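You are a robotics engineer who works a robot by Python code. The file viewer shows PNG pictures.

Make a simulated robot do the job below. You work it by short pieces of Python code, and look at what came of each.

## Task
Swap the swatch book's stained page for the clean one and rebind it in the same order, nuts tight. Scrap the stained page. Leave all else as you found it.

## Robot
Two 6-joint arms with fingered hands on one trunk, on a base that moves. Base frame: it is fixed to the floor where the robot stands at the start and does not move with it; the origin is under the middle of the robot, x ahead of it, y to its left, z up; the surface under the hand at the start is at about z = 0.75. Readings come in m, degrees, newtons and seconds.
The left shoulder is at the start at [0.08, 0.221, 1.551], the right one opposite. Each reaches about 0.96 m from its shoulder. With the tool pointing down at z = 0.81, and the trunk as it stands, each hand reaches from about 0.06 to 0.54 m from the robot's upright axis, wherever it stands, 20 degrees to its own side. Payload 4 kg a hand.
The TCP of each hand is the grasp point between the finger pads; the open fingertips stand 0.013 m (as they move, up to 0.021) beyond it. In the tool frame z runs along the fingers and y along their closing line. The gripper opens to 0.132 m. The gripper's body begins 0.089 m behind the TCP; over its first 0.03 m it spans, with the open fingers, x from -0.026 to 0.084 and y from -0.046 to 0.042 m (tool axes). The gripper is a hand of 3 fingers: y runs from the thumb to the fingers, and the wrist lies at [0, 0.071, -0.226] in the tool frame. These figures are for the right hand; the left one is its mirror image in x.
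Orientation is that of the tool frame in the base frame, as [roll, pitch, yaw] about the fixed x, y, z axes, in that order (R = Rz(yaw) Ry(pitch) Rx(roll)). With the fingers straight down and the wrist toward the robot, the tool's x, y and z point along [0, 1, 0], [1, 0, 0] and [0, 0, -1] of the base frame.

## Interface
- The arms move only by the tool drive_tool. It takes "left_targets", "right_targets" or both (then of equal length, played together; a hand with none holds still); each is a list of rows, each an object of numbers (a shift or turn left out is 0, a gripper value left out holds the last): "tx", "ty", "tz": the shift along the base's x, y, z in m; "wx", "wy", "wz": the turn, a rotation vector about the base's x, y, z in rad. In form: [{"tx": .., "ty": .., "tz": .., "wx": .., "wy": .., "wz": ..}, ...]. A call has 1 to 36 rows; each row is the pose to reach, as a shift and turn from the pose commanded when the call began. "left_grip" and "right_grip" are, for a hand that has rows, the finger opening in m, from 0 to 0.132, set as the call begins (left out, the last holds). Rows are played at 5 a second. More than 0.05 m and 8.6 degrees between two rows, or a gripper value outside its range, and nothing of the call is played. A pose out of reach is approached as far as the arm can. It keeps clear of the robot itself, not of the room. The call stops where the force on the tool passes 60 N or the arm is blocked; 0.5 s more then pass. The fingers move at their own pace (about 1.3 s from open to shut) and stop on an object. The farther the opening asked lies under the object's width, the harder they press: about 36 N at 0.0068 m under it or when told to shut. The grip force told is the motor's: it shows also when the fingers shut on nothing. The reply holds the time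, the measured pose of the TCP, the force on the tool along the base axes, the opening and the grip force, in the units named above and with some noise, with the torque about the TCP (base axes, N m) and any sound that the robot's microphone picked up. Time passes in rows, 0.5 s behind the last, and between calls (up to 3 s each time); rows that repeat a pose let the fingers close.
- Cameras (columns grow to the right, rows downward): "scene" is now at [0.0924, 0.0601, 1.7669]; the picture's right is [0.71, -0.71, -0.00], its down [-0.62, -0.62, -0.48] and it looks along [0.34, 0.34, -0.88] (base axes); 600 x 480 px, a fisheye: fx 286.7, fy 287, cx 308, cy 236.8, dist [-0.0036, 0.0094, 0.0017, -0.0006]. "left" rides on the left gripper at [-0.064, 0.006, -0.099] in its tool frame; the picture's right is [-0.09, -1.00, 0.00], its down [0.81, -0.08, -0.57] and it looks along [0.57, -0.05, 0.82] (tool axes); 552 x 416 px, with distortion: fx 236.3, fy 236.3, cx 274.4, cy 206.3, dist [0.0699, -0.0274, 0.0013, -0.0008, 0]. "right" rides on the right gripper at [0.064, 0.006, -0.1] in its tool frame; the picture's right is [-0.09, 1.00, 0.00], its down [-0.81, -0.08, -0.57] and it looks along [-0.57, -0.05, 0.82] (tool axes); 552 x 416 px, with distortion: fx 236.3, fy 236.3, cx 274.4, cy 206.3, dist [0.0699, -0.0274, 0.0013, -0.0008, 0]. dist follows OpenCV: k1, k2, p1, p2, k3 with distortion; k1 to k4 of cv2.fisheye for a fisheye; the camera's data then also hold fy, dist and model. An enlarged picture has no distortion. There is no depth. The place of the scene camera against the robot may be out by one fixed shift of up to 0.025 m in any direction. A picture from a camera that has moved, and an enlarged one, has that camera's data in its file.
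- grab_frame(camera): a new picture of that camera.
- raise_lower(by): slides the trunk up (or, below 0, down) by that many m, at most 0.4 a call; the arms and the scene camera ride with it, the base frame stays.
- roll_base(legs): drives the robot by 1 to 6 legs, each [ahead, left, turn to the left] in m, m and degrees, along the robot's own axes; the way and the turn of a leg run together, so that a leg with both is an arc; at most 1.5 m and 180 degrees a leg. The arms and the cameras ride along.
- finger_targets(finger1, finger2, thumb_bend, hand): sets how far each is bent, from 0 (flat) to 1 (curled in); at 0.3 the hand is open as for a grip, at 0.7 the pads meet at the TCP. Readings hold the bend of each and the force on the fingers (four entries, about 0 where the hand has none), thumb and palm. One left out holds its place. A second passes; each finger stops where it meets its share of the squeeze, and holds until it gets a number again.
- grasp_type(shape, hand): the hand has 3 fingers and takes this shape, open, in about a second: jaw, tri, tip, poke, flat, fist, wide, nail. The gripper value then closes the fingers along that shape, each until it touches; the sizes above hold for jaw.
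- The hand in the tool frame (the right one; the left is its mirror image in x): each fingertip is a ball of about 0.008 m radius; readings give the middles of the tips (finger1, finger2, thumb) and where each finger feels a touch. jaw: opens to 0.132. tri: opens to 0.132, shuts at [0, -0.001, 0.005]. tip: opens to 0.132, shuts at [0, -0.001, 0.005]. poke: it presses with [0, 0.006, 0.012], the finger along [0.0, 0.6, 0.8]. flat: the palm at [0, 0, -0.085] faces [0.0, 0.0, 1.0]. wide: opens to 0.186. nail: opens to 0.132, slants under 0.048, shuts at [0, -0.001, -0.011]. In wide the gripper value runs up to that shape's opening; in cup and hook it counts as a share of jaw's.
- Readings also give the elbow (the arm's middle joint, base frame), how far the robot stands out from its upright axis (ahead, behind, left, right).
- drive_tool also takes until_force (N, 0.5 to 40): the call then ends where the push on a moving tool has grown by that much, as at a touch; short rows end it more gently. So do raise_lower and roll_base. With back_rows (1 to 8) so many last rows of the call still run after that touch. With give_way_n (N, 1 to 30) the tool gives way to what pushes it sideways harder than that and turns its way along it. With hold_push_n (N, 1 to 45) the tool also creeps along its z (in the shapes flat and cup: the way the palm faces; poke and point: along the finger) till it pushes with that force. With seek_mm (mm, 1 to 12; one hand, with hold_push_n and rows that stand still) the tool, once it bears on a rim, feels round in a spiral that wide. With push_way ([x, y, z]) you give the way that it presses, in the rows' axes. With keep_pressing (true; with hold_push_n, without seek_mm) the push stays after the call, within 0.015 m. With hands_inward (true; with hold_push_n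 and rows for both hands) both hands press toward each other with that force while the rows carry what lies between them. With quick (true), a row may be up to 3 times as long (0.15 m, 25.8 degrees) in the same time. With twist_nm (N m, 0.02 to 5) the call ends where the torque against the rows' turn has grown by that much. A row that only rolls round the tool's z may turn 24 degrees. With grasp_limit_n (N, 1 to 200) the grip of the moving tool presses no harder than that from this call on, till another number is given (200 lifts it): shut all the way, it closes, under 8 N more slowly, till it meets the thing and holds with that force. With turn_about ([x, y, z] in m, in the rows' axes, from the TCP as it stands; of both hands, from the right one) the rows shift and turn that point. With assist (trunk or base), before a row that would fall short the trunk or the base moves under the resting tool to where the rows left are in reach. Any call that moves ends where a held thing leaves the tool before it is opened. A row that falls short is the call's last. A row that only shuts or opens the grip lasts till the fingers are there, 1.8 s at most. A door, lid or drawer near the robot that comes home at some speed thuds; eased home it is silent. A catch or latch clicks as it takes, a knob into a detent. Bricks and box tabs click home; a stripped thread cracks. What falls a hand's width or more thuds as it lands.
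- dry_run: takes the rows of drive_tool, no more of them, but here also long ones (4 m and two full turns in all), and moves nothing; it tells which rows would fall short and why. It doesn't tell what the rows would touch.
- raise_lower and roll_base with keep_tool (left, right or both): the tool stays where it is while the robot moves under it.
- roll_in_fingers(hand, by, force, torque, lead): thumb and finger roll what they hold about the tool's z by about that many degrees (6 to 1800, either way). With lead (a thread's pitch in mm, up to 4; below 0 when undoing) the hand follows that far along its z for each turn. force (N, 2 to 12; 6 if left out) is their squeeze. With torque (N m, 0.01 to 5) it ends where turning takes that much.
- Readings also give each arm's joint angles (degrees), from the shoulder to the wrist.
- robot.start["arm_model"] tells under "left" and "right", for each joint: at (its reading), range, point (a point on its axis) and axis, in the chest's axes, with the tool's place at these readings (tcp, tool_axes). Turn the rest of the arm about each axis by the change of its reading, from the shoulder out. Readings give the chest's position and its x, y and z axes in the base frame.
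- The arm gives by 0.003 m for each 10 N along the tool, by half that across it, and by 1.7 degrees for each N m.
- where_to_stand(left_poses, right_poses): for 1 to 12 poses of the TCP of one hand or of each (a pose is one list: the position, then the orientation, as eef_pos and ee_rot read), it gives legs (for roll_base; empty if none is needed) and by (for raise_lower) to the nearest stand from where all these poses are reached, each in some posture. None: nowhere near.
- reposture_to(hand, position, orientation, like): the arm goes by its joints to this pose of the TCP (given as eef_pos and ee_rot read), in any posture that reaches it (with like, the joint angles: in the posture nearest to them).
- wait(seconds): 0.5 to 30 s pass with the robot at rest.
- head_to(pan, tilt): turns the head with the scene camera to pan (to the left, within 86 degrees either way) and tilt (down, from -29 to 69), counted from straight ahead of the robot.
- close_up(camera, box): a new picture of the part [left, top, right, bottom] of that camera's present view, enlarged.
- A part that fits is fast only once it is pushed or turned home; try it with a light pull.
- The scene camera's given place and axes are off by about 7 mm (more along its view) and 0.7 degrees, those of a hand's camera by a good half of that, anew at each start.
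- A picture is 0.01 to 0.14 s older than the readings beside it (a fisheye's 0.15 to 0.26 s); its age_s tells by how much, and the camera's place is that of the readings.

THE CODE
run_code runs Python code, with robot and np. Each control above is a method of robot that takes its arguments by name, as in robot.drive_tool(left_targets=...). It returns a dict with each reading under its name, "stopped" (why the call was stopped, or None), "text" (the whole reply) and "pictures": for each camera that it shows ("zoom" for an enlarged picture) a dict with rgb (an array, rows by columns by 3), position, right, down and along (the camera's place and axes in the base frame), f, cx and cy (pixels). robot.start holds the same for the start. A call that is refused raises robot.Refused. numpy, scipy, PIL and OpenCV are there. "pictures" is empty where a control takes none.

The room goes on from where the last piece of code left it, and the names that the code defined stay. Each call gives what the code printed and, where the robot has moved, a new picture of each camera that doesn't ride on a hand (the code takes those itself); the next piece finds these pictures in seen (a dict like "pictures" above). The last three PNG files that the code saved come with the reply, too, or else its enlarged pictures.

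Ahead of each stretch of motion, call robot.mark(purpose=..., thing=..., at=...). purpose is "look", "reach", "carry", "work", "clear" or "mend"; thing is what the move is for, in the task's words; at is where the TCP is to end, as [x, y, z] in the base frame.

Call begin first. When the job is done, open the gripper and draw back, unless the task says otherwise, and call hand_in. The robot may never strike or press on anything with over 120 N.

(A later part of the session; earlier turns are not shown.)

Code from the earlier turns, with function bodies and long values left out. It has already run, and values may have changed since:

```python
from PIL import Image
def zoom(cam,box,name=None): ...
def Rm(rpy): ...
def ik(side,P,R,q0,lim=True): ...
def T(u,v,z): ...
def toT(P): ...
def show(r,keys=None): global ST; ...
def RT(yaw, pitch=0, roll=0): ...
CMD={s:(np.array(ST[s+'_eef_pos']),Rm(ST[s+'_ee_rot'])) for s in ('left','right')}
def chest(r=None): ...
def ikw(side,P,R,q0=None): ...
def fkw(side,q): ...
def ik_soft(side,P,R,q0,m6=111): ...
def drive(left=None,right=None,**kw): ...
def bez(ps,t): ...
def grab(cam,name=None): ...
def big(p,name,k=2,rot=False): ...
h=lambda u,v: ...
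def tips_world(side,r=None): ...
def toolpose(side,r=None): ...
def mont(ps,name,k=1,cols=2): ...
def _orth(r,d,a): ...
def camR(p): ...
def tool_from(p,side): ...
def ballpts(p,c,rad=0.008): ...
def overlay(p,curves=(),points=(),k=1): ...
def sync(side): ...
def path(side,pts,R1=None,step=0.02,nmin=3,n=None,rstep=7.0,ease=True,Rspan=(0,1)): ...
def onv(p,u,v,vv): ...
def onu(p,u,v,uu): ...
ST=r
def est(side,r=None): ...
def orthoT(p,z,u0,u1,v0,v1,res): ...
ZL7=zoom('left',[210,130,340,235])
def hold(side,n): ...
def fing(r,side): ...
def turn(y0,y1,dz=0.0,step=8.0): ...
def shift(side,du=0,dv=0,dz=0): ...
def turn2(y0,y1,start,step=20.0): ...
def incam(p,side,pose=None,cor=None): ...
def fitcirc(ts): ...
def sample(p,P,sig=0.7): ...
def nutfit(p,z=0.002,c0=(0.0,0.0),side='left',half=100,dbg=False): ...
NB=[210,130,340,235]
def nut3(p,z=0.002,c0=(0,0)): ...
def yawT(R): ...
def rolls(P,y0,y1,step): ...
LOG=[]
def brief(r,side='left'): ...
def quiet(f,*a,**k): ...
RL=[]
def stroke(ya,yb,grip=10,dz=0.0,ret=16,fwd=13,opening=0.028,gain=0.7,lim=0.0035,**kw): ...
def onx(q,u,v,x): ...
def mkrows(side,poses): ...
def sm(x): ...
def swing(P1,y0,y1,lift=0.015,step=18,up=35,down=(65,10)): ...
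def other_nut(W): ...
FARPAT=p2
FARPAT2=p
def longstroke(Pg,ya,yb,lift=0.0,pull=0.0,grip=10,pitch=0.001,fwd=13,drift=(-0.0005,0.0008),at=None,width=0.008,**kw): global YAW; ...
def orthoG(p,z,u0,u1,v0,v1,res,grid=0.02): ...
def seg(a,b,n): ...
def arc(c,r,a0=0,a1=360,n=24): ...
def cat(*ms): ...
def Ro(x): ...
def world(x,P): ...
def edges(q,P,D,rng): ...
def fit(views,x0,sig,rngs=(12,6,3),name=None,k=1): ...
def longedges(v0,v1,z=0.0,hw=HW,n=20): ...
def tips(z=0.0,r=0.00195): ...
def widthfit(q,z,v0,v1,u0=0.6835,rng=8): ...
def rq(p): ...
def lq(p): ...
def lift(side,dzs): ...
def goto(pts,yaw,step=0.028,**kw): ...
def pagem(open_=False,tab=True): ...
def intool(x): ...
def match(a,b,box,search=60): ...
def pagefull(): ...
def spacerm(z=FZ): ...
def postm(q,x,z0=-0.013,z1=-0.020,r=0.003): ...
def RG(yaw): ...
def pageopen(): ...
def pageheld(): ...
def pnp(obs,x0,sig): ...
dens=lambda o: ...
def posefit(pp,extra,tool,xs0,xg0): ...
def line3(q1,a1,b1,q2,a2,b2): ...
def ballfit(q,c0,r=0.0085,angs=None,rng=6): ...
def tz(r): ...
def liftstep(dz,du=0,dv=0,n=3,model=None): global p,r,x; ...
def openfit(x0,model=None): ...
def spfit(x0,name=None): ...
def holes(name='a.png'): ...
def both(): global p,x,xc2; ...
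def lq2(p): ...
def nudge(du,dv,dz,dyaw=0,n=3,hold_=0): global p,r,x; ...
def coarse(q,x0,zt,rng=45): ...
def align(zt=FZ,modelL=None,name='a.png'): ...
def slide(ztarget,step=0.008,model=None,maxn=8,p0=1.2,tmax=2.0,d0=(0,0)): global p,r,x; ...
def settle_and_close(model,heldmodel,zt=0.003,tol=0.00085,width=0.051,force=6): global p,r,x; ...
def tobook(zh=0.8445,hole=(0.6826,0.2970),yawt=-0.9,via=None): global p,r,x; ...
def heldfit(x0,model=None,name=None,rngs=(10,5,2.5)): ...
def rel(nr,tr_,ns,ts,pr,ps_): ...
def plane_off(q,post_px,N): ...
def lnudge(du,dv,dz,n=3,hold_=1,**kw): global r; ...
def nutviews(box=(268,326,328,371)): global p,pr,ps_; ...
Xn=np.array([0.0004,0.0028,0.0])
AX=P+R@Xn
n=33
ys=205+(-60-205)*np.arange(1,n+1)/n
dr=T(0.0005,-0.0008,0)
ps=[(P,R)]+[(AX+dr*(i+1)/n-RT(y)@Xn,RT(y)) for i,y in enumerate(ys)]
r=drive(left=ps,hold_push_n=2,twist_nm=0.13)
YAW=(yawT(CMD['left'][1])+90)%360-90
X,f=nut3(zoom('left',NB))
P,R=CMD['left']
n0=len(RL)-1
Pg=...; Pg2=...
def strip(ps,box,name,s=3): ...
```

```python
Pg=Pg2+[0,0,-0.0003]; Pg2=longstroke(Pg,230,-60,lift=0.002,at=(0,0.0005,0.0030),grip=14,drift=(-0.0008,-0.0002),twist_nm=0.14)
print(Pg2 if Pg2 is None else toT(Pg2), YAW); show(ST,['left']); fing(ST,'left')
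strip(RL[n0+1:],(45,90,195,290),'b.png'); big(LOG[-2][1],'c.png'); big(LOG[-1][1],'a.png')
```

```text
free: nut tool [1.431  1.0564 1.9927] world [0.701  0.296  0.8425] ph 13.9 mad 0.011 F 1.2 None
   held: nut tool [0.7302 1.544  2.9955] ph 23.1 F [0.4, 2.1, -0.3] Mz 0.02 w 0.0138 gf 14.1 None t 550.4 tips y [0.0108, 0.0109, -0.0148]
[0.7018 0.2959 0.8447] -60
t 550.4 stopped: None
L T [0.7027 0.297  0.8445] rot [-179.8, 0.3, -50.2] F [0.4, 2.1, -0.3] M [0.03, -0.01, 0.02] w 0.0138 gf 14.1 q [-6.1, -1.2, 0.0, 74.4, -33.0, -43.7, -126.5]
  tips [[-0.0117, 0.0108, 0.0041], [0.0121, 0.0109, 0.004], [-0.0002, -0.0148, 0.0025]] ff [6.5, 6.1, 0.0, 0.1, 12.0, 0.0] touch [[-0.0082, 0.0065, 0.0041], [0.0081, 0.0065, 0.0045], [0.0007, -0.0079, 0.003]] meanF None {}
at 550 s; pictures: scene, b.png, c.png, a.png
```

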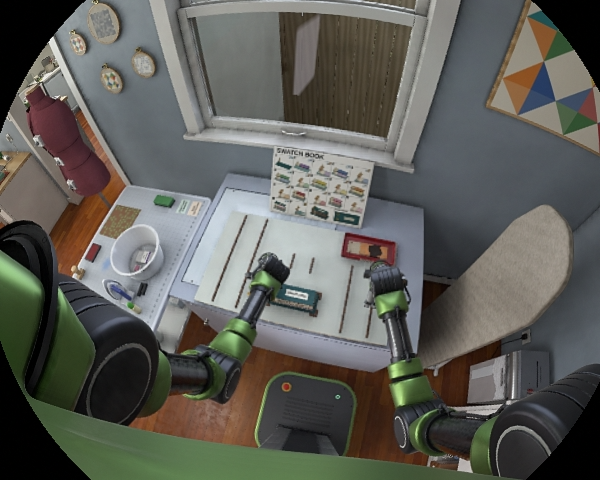

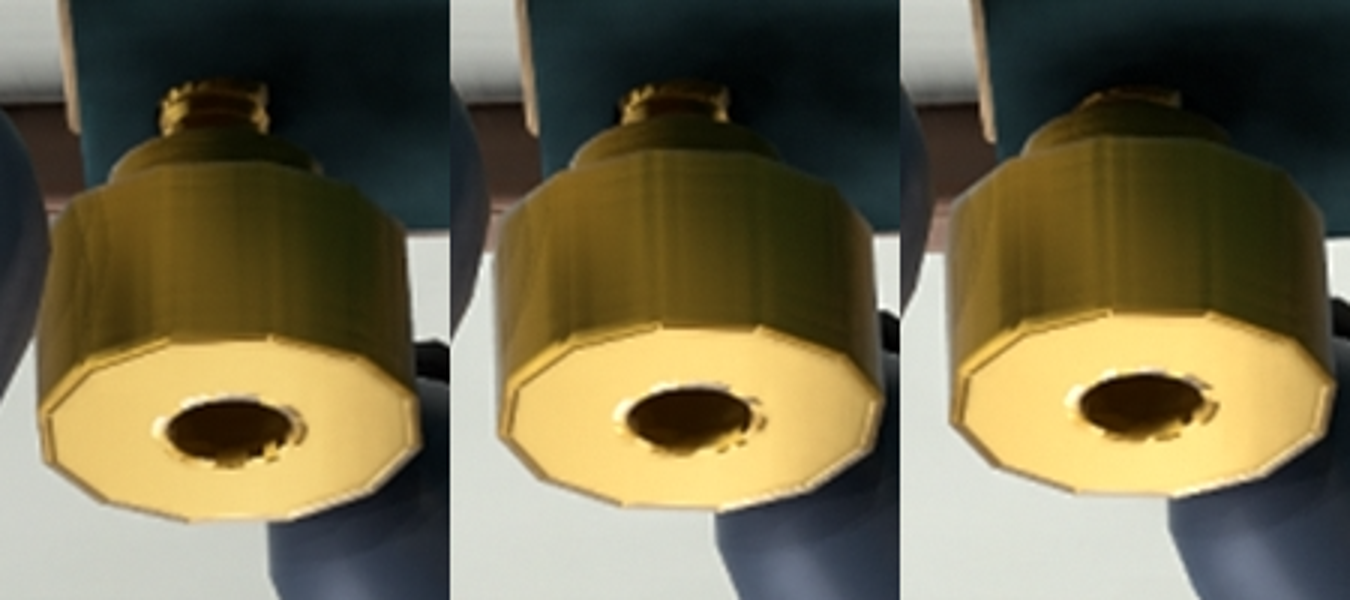

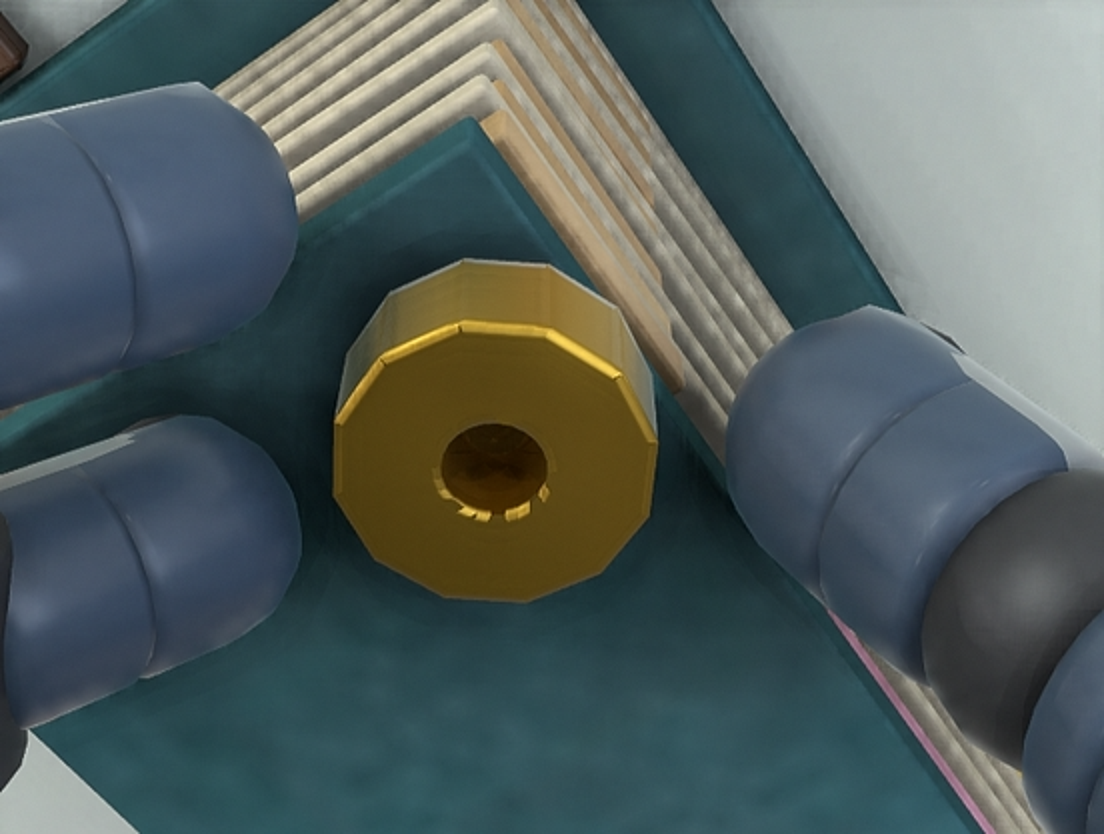

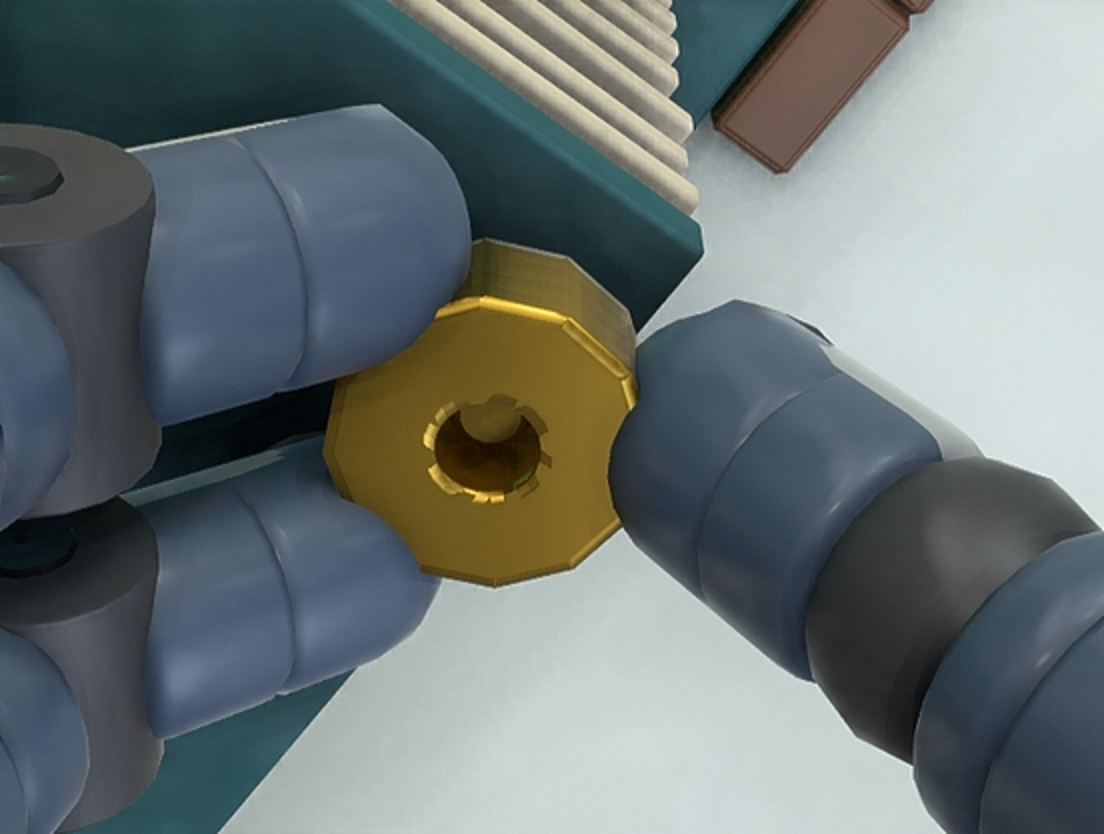

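```python
def nutcrop(p,R=0.0062,n=500):
    X,f=nut3(p); q=f['q']; g=np.linspace(-R,R,n); 
    P=np.stack([X[0]+g[:,None]+0*g[None,:],X[1]-g[None,:]+0*g[:,None],np.full((n,n),X[2])],-1)
    s=sample(q,P); return np.clip(s*1.5,0,255).astype(np.uint8),X,f
ims=[]
for p in (FARPAT,FARPAT2,LOG[-1][1]):
    try:
        im,X,f=nutcrop(p); print(X*1e3,f['ph']); ims.append(im)
    except Exception as e: print('err',e)
Image.fromarray(np.concatenate(ims,1)).save('a.png'); big(FARPAT,'b.png')
```

```text
[ 2.5737 -0.0444 21.6048] 1.3945278755579302
[-0.9762  1.1497  2.8967] 1.283784371655578
[0.7302 1.544  2.9955] 23.073555660885496
at 550 s; pictures: a.png, b.png
```

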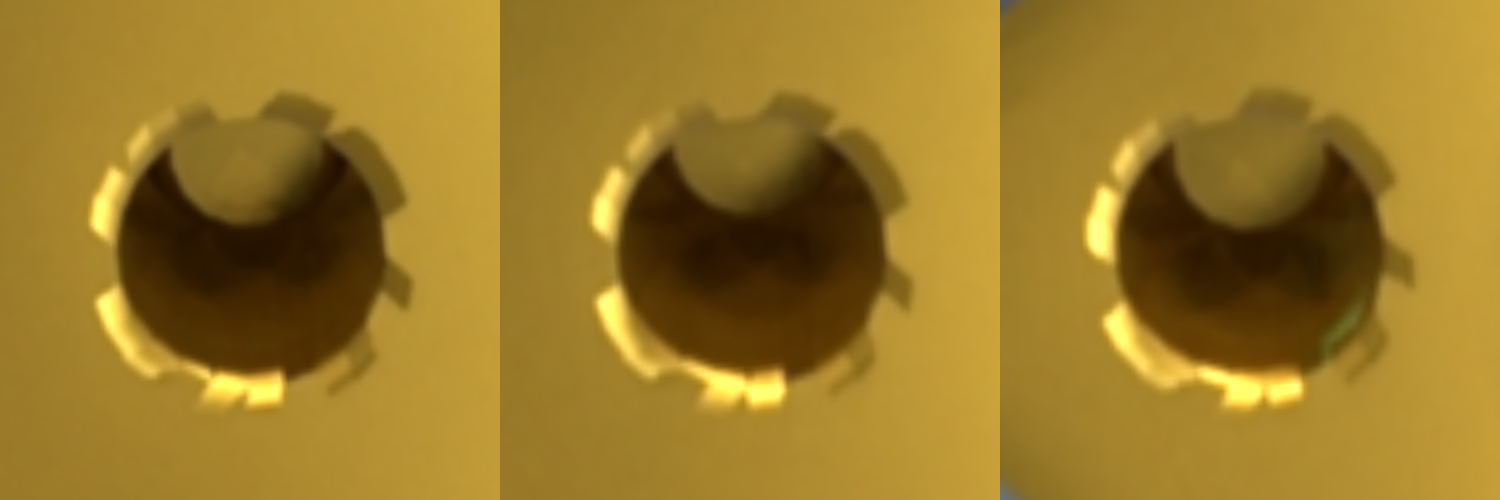

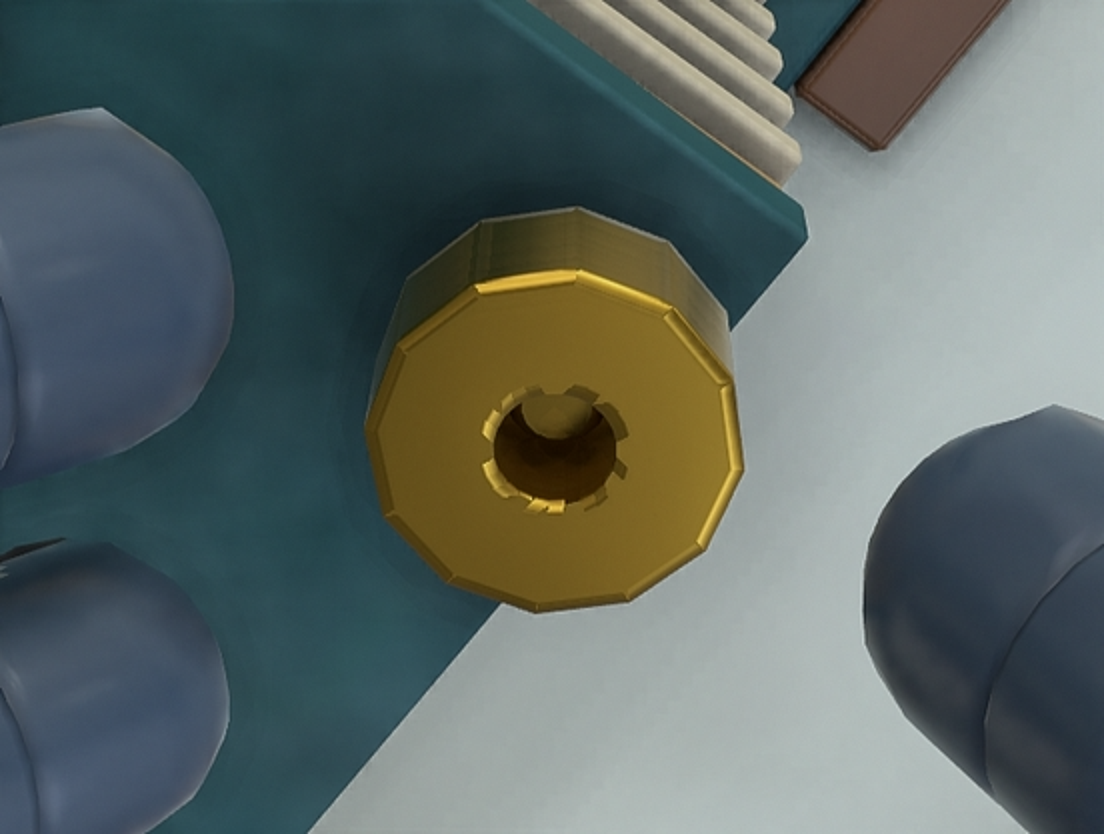

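```python
print(len(LOG),len(RL)); print(ST['text'][-700:])
sel=[('FARPAT2',FARPAT2),('ZL7',ZL7)]+[(str(i)+('W%.4f'%LOG[i][0][2] if LOG[i][0] is not None else 'held'),LOG[i][1]) for i in range(len(LOG))]
from PIL import ImageDraw
tiles=[]
for nm,p in sel:
    try:
        im,X,f=nutcrop(p,R=0.005,n=220); I=Image.fromarray(im); ImageDraw.Draw(I).text((2,2),nm+' x%.1f z%.1f ph%.0f'%(X[0]*1e3,X[2]*1e3,f['ph']),fill=(0,0,255)); tiles.append(I)
    except Exception as e: print(nm,e)
cols=7; M=Image.new('RGB',(220*cols,220*((len(tiles)+cols-1)//cols)))
for i,t in enumerate(tiles): M.paste(t,(220*(i%cols),220*(i//cols)))
M.save('a.png')
```

```text
26 13

right_grip_width: 0.0668
right_finger_force: 0.0
right_shape: jaw
right_bend: [0.5, 0.5, 0.5]
right_finger forces: [0.0, 0.0, 0.0, 0.1, 0.0, 0.1]
right_fingertips: [[0.0122, 0.0419, 0.0053], [-0.0124, 0.0424, 0.0048], [0.0005, -0.043, 0.0033]]
right_joint angles: [-17.6, -5.1, 0.0, 94.0, -15.1, -51.2, -156.4]
right_elbow: [0.3265, -0.0914, 1.2044]
left joints allow a turn about the tool's z of: [20.0, -320.0]
trunk travel left (down, up): [-0.834, 0.006]
robot x, y, heading: [0.2031, 0.1096, 10.4]
stands out: [0.557, 0.29, 0.3, 0.31]
chest position: [0.2044, 0.1108, 1.582]
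chest axes: [[0.9832, 0.1827, -0.0019], [-0.1827, 0.9832, -0.0003], [0.0018, 0.0007, 1.0]]
head pan, tilt: [12.0, 58.0]
at 550 s; pictures: a.png
```

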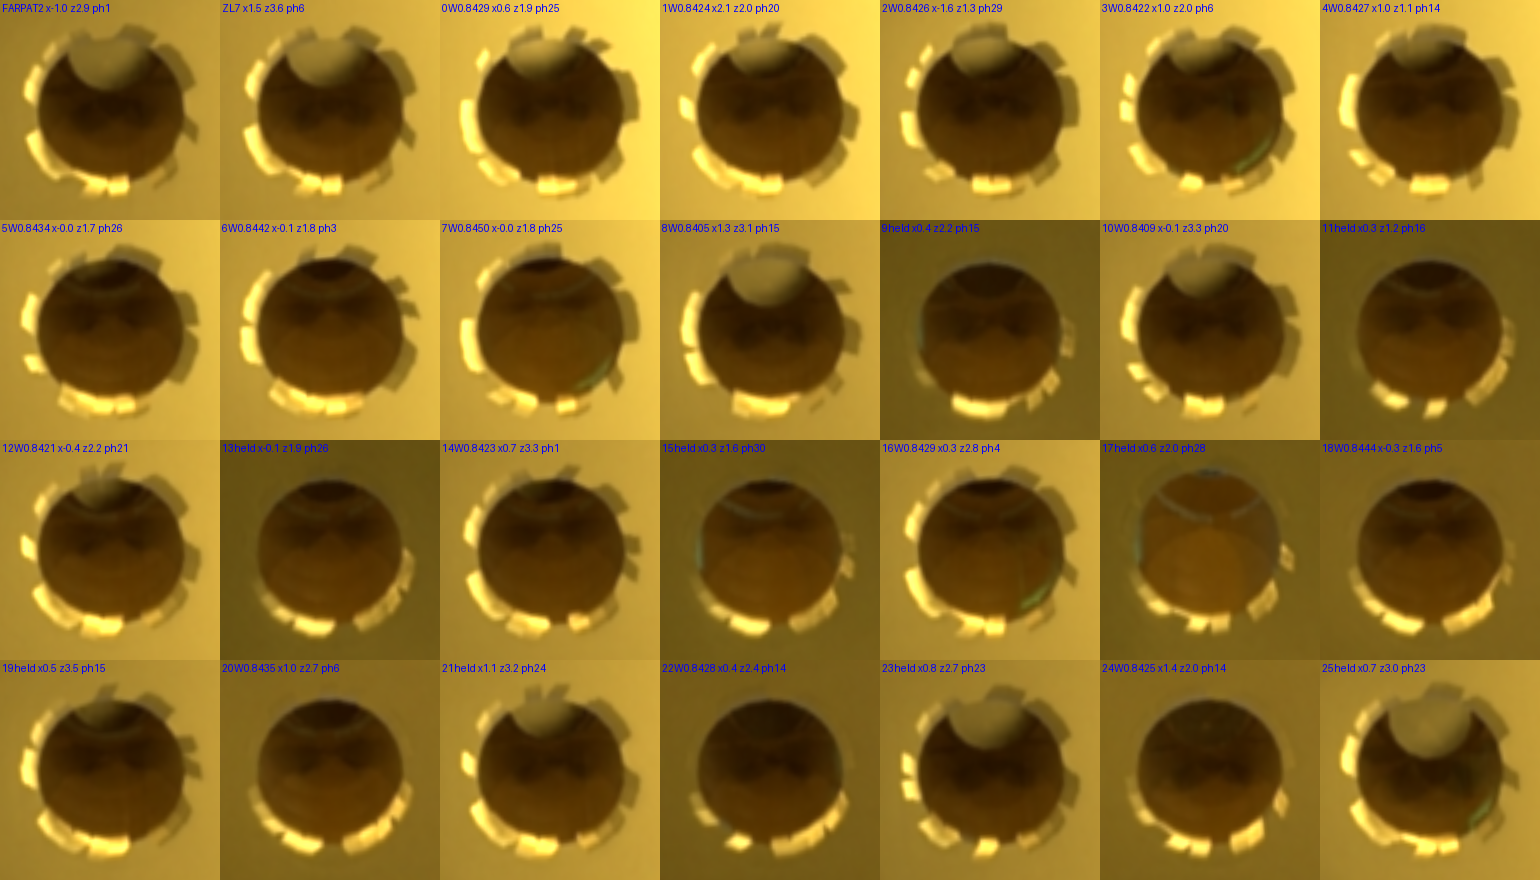

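```python
Pg=Pg2+T(0.0003,0.0003,-0.0002); Pg2=longstroke(Pg,230,-60,lift=0.002,at=(0,0.0005,0.0032),grip=18,fwd=9,drift=(-0.0008,-0.0005),twist_nm=0.13)
print(Pg2 if Pg2 is None else toT(Pg2), YAW); show(ST,['left']); fing(ST,'left')
strip(RL[-3:],(45,90,195,290),'b.png'); big(LOG[-2][1],'c.png'); big(LOG[-1][1],'a.png')
```

```text
free: nut tool [-0.4175 -0.6199  3.3057] world [0.7029 0.2961 0.8412] ph 13.5 mad 0.012 F 0.9 None
   held: nut tool [0.8943 2.3838 1.6106] ph 1.5 F [1.9, 1.0, 0.1] Mz -0.02 w 0.0149 gf 18.0 stopped in row 6 (left hand): the torque grew by the amount asked; the commanded pose is now the measured one t 558.1 tips y [0.0108, 0.013, -0.0141]
None 217.60000000000002
t 558.1 stopped: stopped in row 6 (left hand): the torque grew by the amount asked; the commanded pose is now the measured one
L T [0.7052 0.2976 0.842 ] rot [-179.9, -0.2, -132.4] F [1.9, 1.0, 0.1] M [0.04, -0.03, -0.02] w 0.0149 gf 18.0 q [8.5, 2.6, 0.0, 69.8, 41.6, -58.5, 100.4]
  tips [[-0.0125, 0.0108, 0.0049], [0.012, 0.013, 0.0046], [0.0001, -0.0141, 0.0032]] ff [9.6, 10.0, 0.1, 0.0, 13.9, 0.1] touch [[-0.0074, 0.0073, 0.0042], [0.0084, 0.0076, 0.0042], [-0.0011, -0.0086, 0.0031]] meanF None {}
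at 558 s; pictures: scene, b.png, c.png, a.png
```

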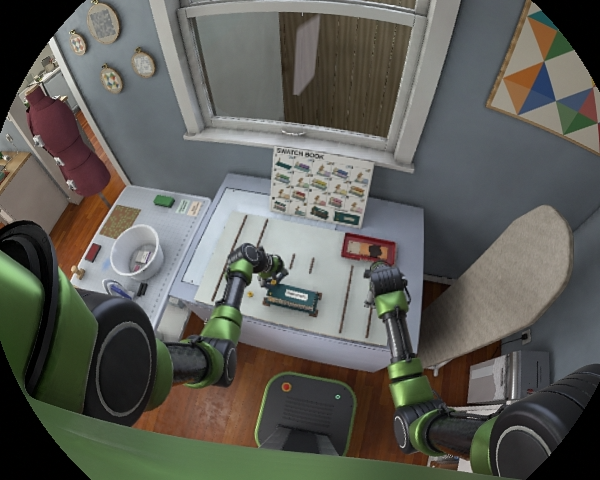

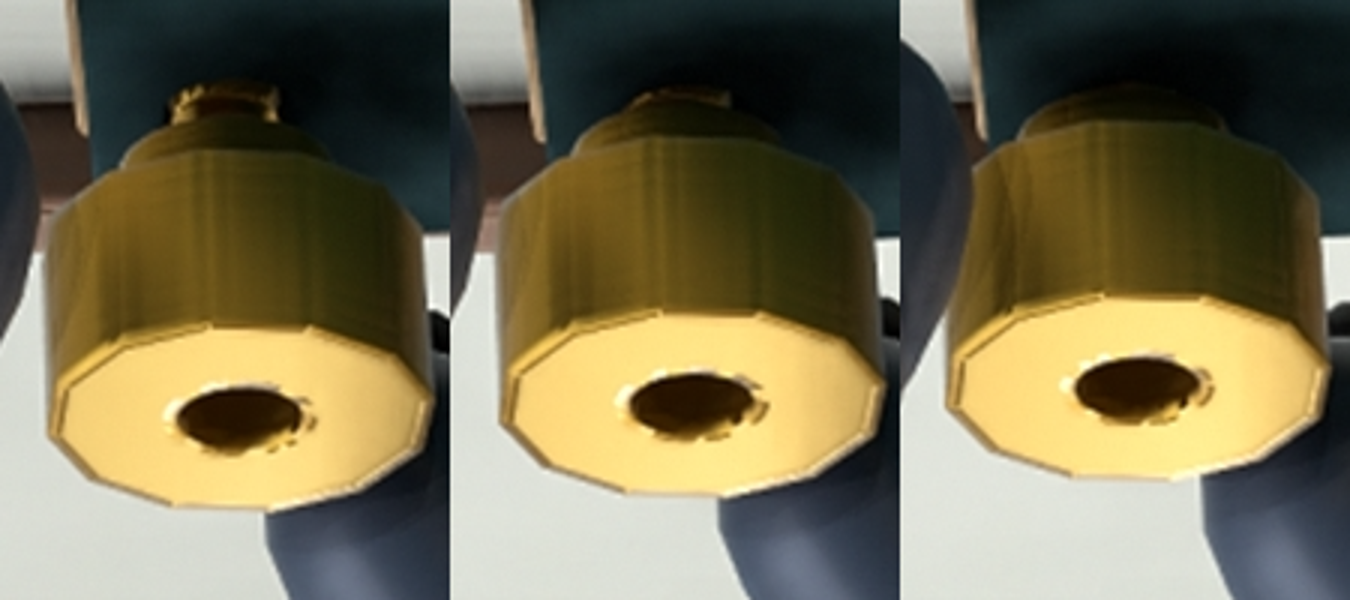

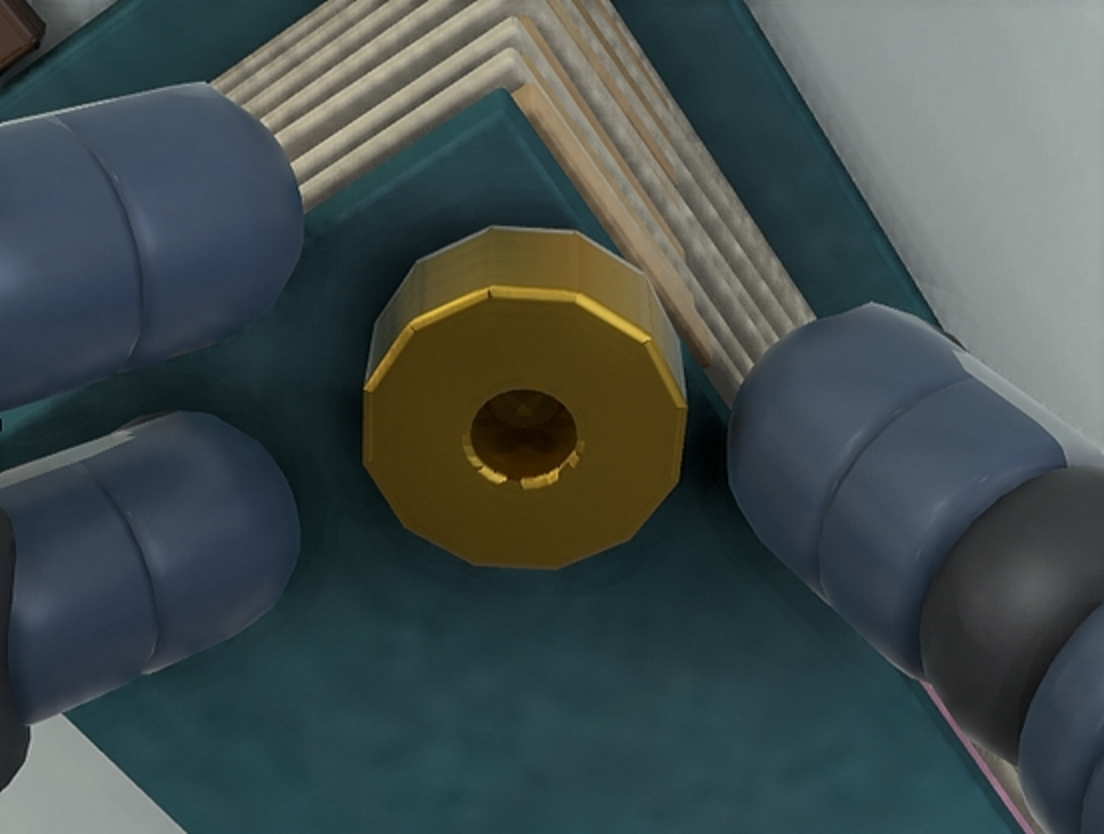

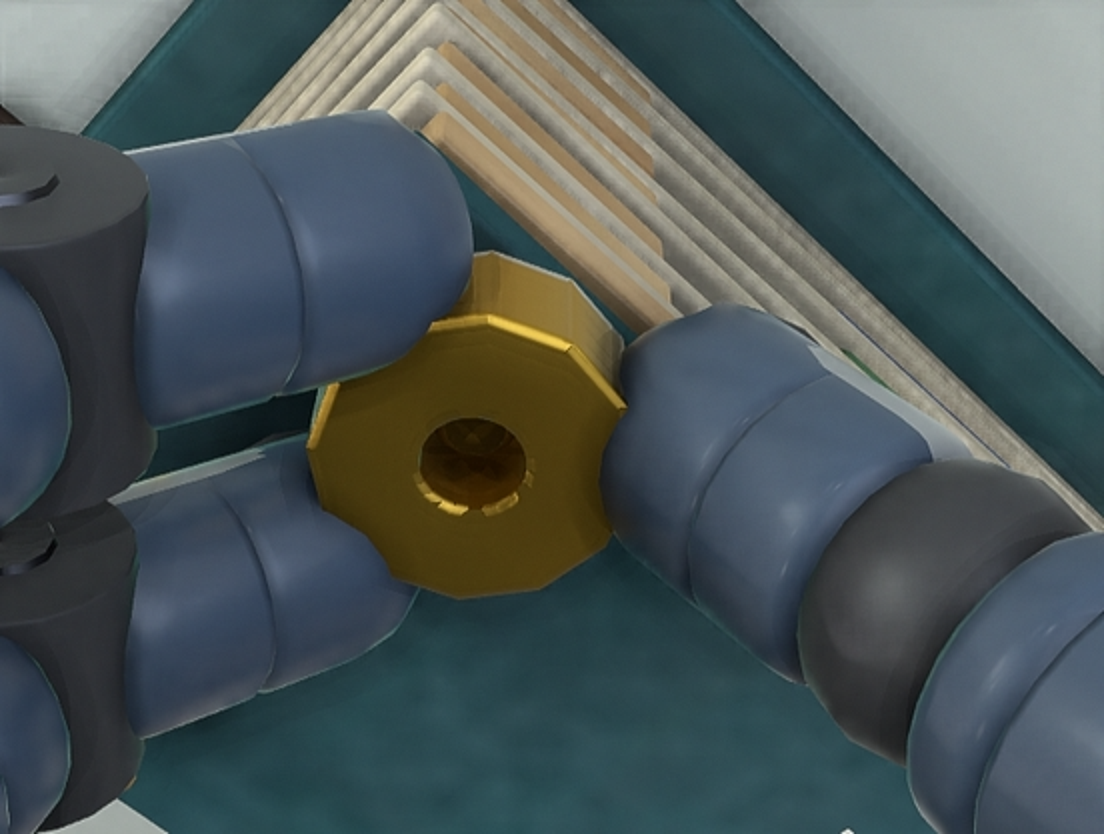

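```python
def turn_held(y1,step=5,Xn=None,shift=(0,0,0),**kw):
    global YAW,r
    P,R=CMD['left']; y0=YAW
    if Xn is None: Xn=np.array([0.0005,0.0015,0.0])
    AX=P+R@Xn; n=int(np.ceil(abs(y1-y0)/step)); ys=y0+(y1-y0)*np.arange(1,n+1)/n
    ps=[(AX+T(*shift)*min(1,(i+1)/3)+[0,0,0.001*(y-y0)/360]-RT(y)@Xn,RT(y)) for i,y in enumerate(ys)]
    r=quiet(drive,left=ps,**kw); YAW=y1 if not r['stopped'] else (yawT(CMD['left'][1])+90)%360-90
    p=zoom('left',NB); X,f=nut3(p); LOG.append((None,p))
    print('yaw %.1f nut tool'%YAW,X*1e3,'ph %.1f'%f['ph'],'ph-yaw %.1f'%((f['ph']-YAW)%30),'F',r['left_wrist_force'],'M',r['left_ft_torque'],'w',r['left_grip_width'],'gf',r['left_finger_force'],r['stopped'],'t',r['t'],'z',r['left_eef_pos'][2])
    for k in r:
        if 'sound' in k or 'hear' in k: print(k,r[k])
    return p
print('before ph-yaw',(1.5-YAW)%30)
p=turn_held(90,step=5,shift=(0.0004,0.0002,0.0005),twist_nm=0.16); big(p,'a.png'); big(zoom('right',[278,322,334,362]),'b.png'); print(r['text'][-300:], r['text'][:200])
```

```text
before ph-yaw 23.899999999999977
yaw 90.0 nut tool [1.422  2.4957 2.6193] ph 26.5 ph-yaw 26.5 F [-0.8, 1.2, -0.5] M [-0.01, 0.03, 0.04] w 0.0149 gf 18.0 None t 564.0 z 0.8417
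0, -170.0]
trunk travel left (down, up): [-0.834, 0.006]
robot x, y, heading: [0.2031, 0.1096, 10.4]
stands out: [0.612, 0.29, 0.293, 0.31]
chest position: [0.2046, 0.1105, 1.5809]
chest axes: [[0.9831, 0.1829, -0.0022], [-0.1829, 0.9831, -0.0003], [0.0021, 0.0006, 1.0]]
head pan, tilt: [12.0, 58.0] t: 564.0
left_eef_pos: [0.6406, 0.4136, 0.8417]
left_ee_rot: [180.0, 0.4, 99.9]
left_wrist_force: [-0.8, 1.2, -0.5]
left_ft_torque: [-0.01, 0.03, 0.04]
left_grip_width: 0.0149
left_finger_force: 18.0
at 564 s; pictures: scene, a.png, b.png
```

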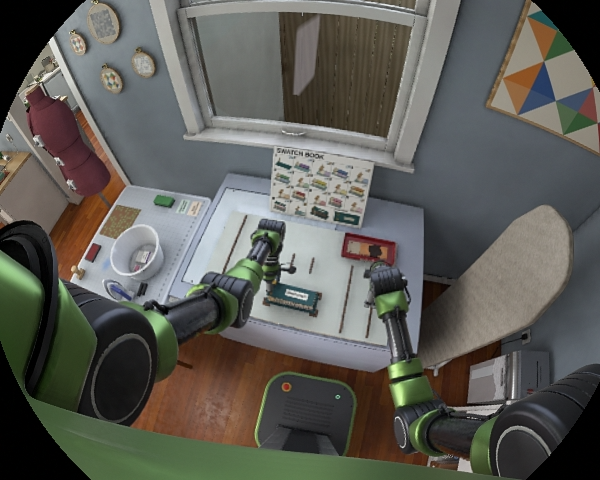

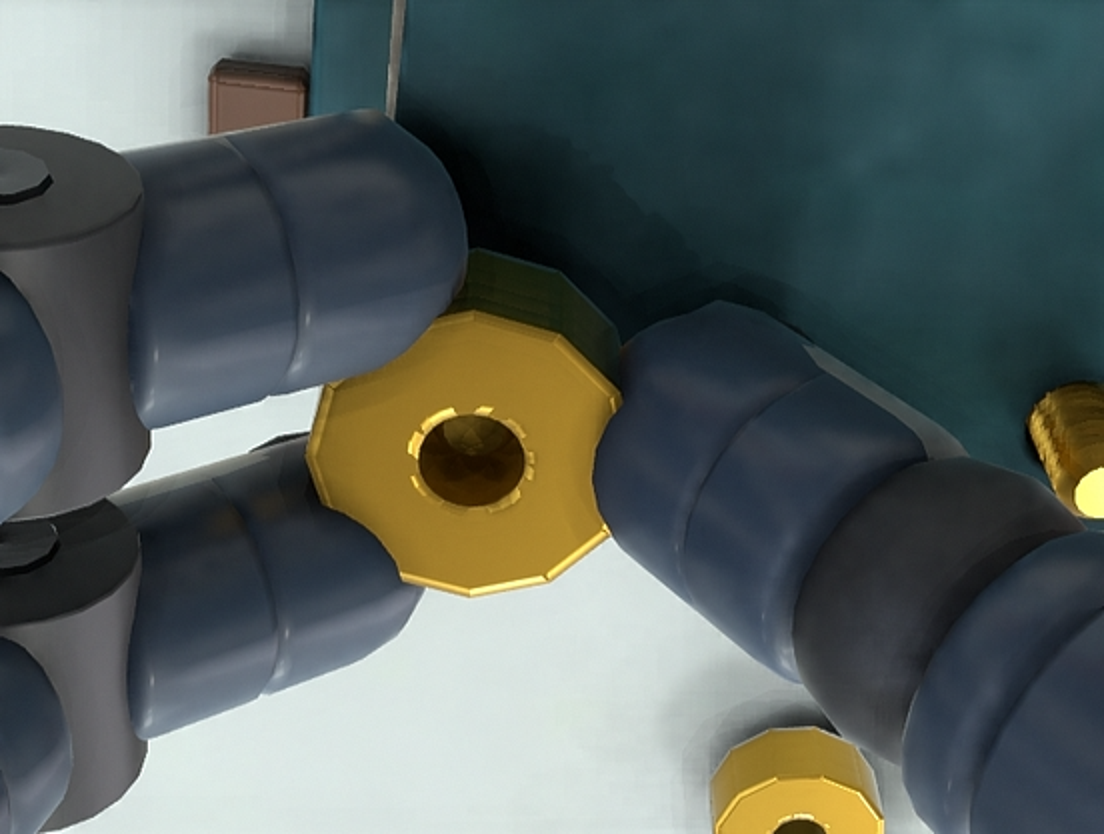

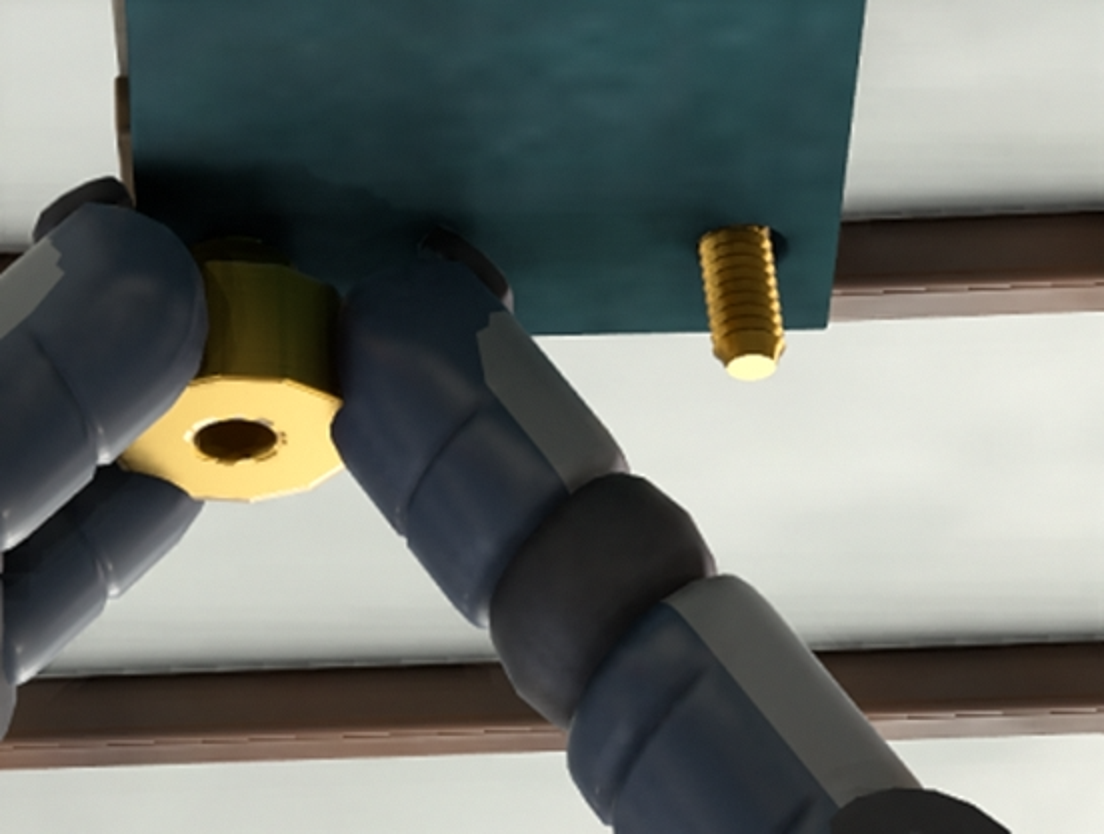

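```python
p=turn_held(-62,step=6,Xn=np.array([0.0008,0.002,0]),shift=(0.0002,0.0003,0.0),twist_nm=0.15); big(p,'a.png'); big(zoom('right',[278,322,334,362]),'b.png')
def tiles_(sel,name='c.png',n=300):
    ts=[]
    for nm,p in sel:
        im,X,f=nutcrop(p,R=0.005,n=n); I=Image.fromarray(im); ImageDraw.Draw(I).text((2,2),nm+' x%.1f z%.1f ph%.0f'%(X[0]*1e3,X[2]*1e3,f['ph']),fill=(0,0,255)); ts.append(np.array(I))
    Image.fromarray(np.concatenate(ts,1)).save(name)
tiles_([('orig',FARPAT2),('25',LOG[25][1])]+[(str(i),LOG[i][1]) for i in range(len(LOG)-3,len(LOG))])
```

```text
yaw -62.0 nut tool [1.1076 2.5809 2.2576] ph 24.5 ph-yaw 26.5 F [-0.9, -0.7, 1.3] M [0.0, 0.03, 0.05] w 0.015 gf 18.5 None t 569.7 z 0.8414
at 570 s; pictures: scene, a.png, b.png, c.png
```

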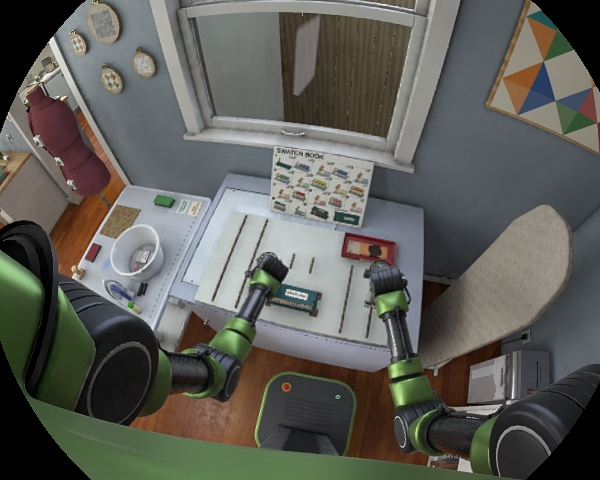

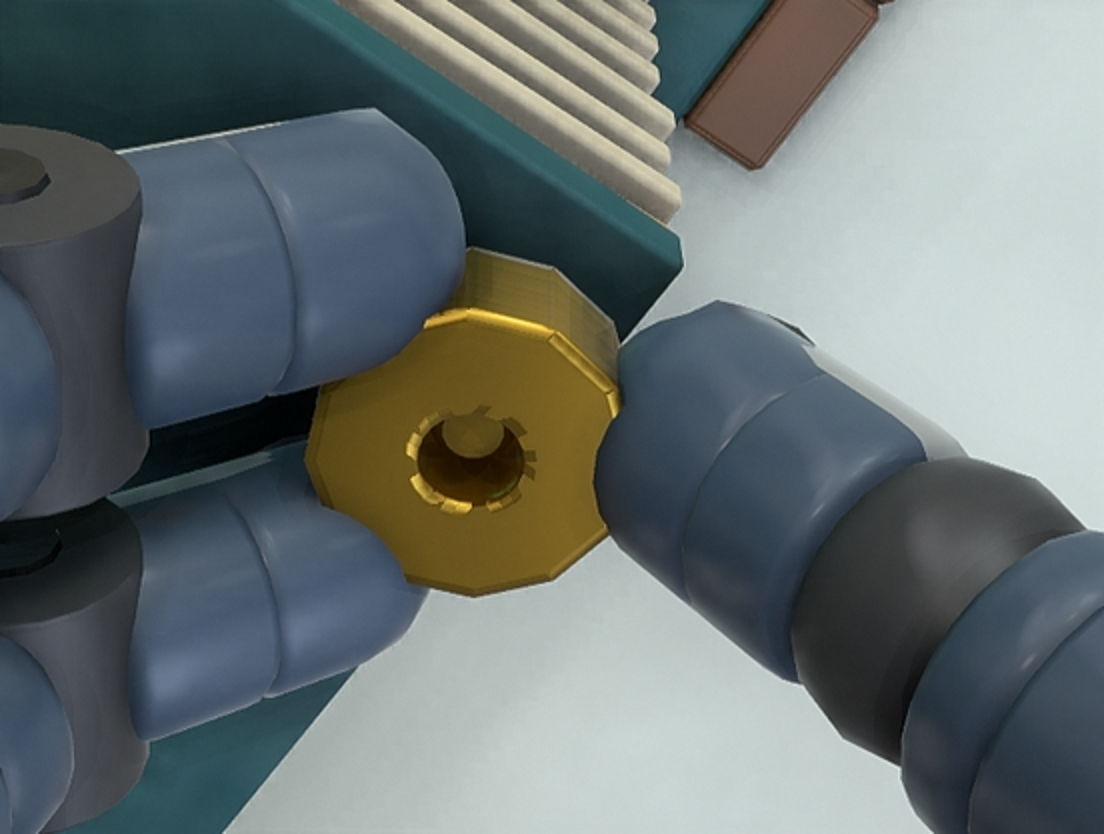

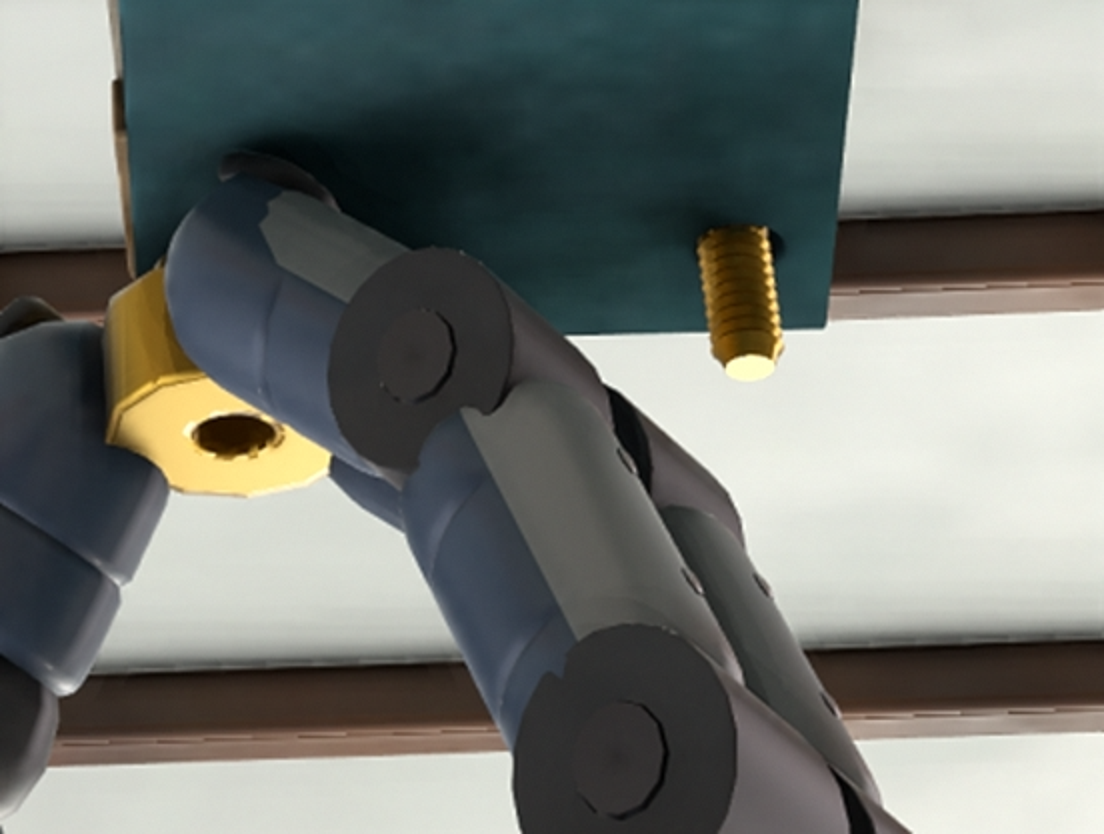

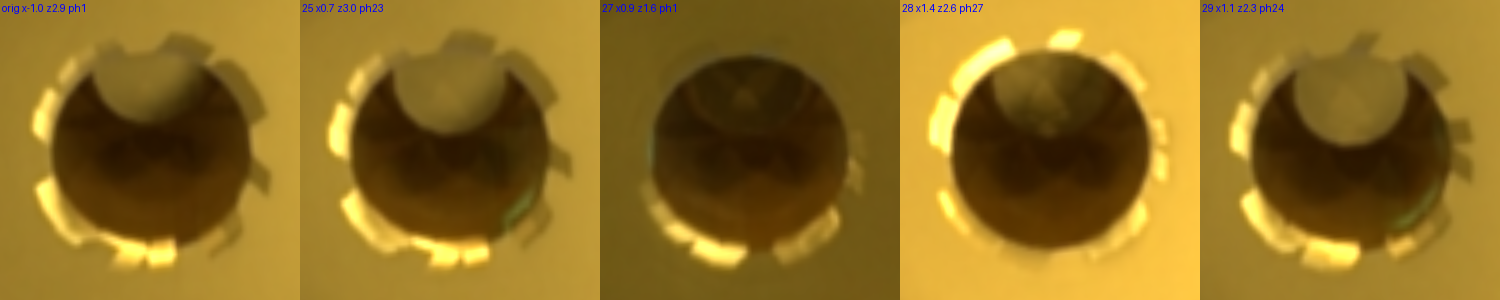

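```python
def regrip(Pg,ya,lift=0.002,at=(0,0.0005,0.0032),grip=18,width=0.008):
    global YAW,r
    at=np.array(at); P,R=CMD['left']
    sw=swing(Pg,YAW,ya,lift) if abs(YAW-ya)>100 else [(Pg,R_) for p_,R_ in rolls(Pg,YAW,ya,12)]
    r=quiet(drive,left=[(P,R)]+sw+[sw[-1]],left_grip=0.028,quick=True); YAW=ya
    p=zoom('left',NB); X,f=nut3(p); P,R=CMD['left']; W=toT(P+R@X); LOG.append((W,p)); RL.append(zoom('right',[278,322,334,362]))
    print('free: nut tool',X*1e3,'world',W,'ph %.1f ph-yaw %.1f mad %.3f F %.1f'%(f['ph'],(f['ph']-YAW)%30,f['mad'],brief(r)),r['stopped'])
    if r['stopped'] or brief(r)>2.8 or f['mad']>0.06 or np.abs(X-at).max()>0.0035: return False
    P=P+R@((X-at)*[0.7,0.7,0.7])
    r=quiet(drive,left=[(P,R)]*4,left_grip=width,grasp_limit_n=grip)
    p=zoom('left',NB); X,f=nut3(p); LOG.append((None,p))
    print('   held: nut tool',X*1e3,'ph %.1f'%f['ph'],'F',r['left_wrist_force'],'Mz',r['left_ft_torque'][2],'w',r['left_grip_width'],'gf',r['left_finger_force'],r['stopped'],'t',r['t'])
    return not r['stopped']
Pg=T(0.7033,0.2966,0.8428)
robot.mark(purpose="work",thing="tighten far nut",at=[float(x) for x in Pg])
ok=regrip(Pg,220)
if ok:
    p=turn_held(40,step=6,Xn=np.array([0.0003,0.0008,0]),shift=(0.0003,0.0002,0.0),twist_nm=0.15); big(p,'a.png')
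strip(RL[-3:],(45,90,195,290),'b.png')
```

```text
free: nut tool [-1.9419  1.1841  4.067 ] world [0.704  0.2988 0.8387] ph 7.7 ph-yaw 27.7 mad 0.014 F 0.8 None
   held: nut tool [-1.645   1.0897  2.5918] ph 7.2 F [0.4, -0.3, -0.1] Mz -0.03 w 0.0146 gf 12.6 None t 576.1
yaw 40.0 nut tool [0.0841 1.4295 3.8046] ph 26.7 ph-yaw 16.7 F [1.1, 3.4, -0.2] M [0.02, -0.01, 0.05] w 0.0141 gf 18.5 None t 582.6 z 0.8422
at 583 s; pictures: scene, a.png, b.png
```

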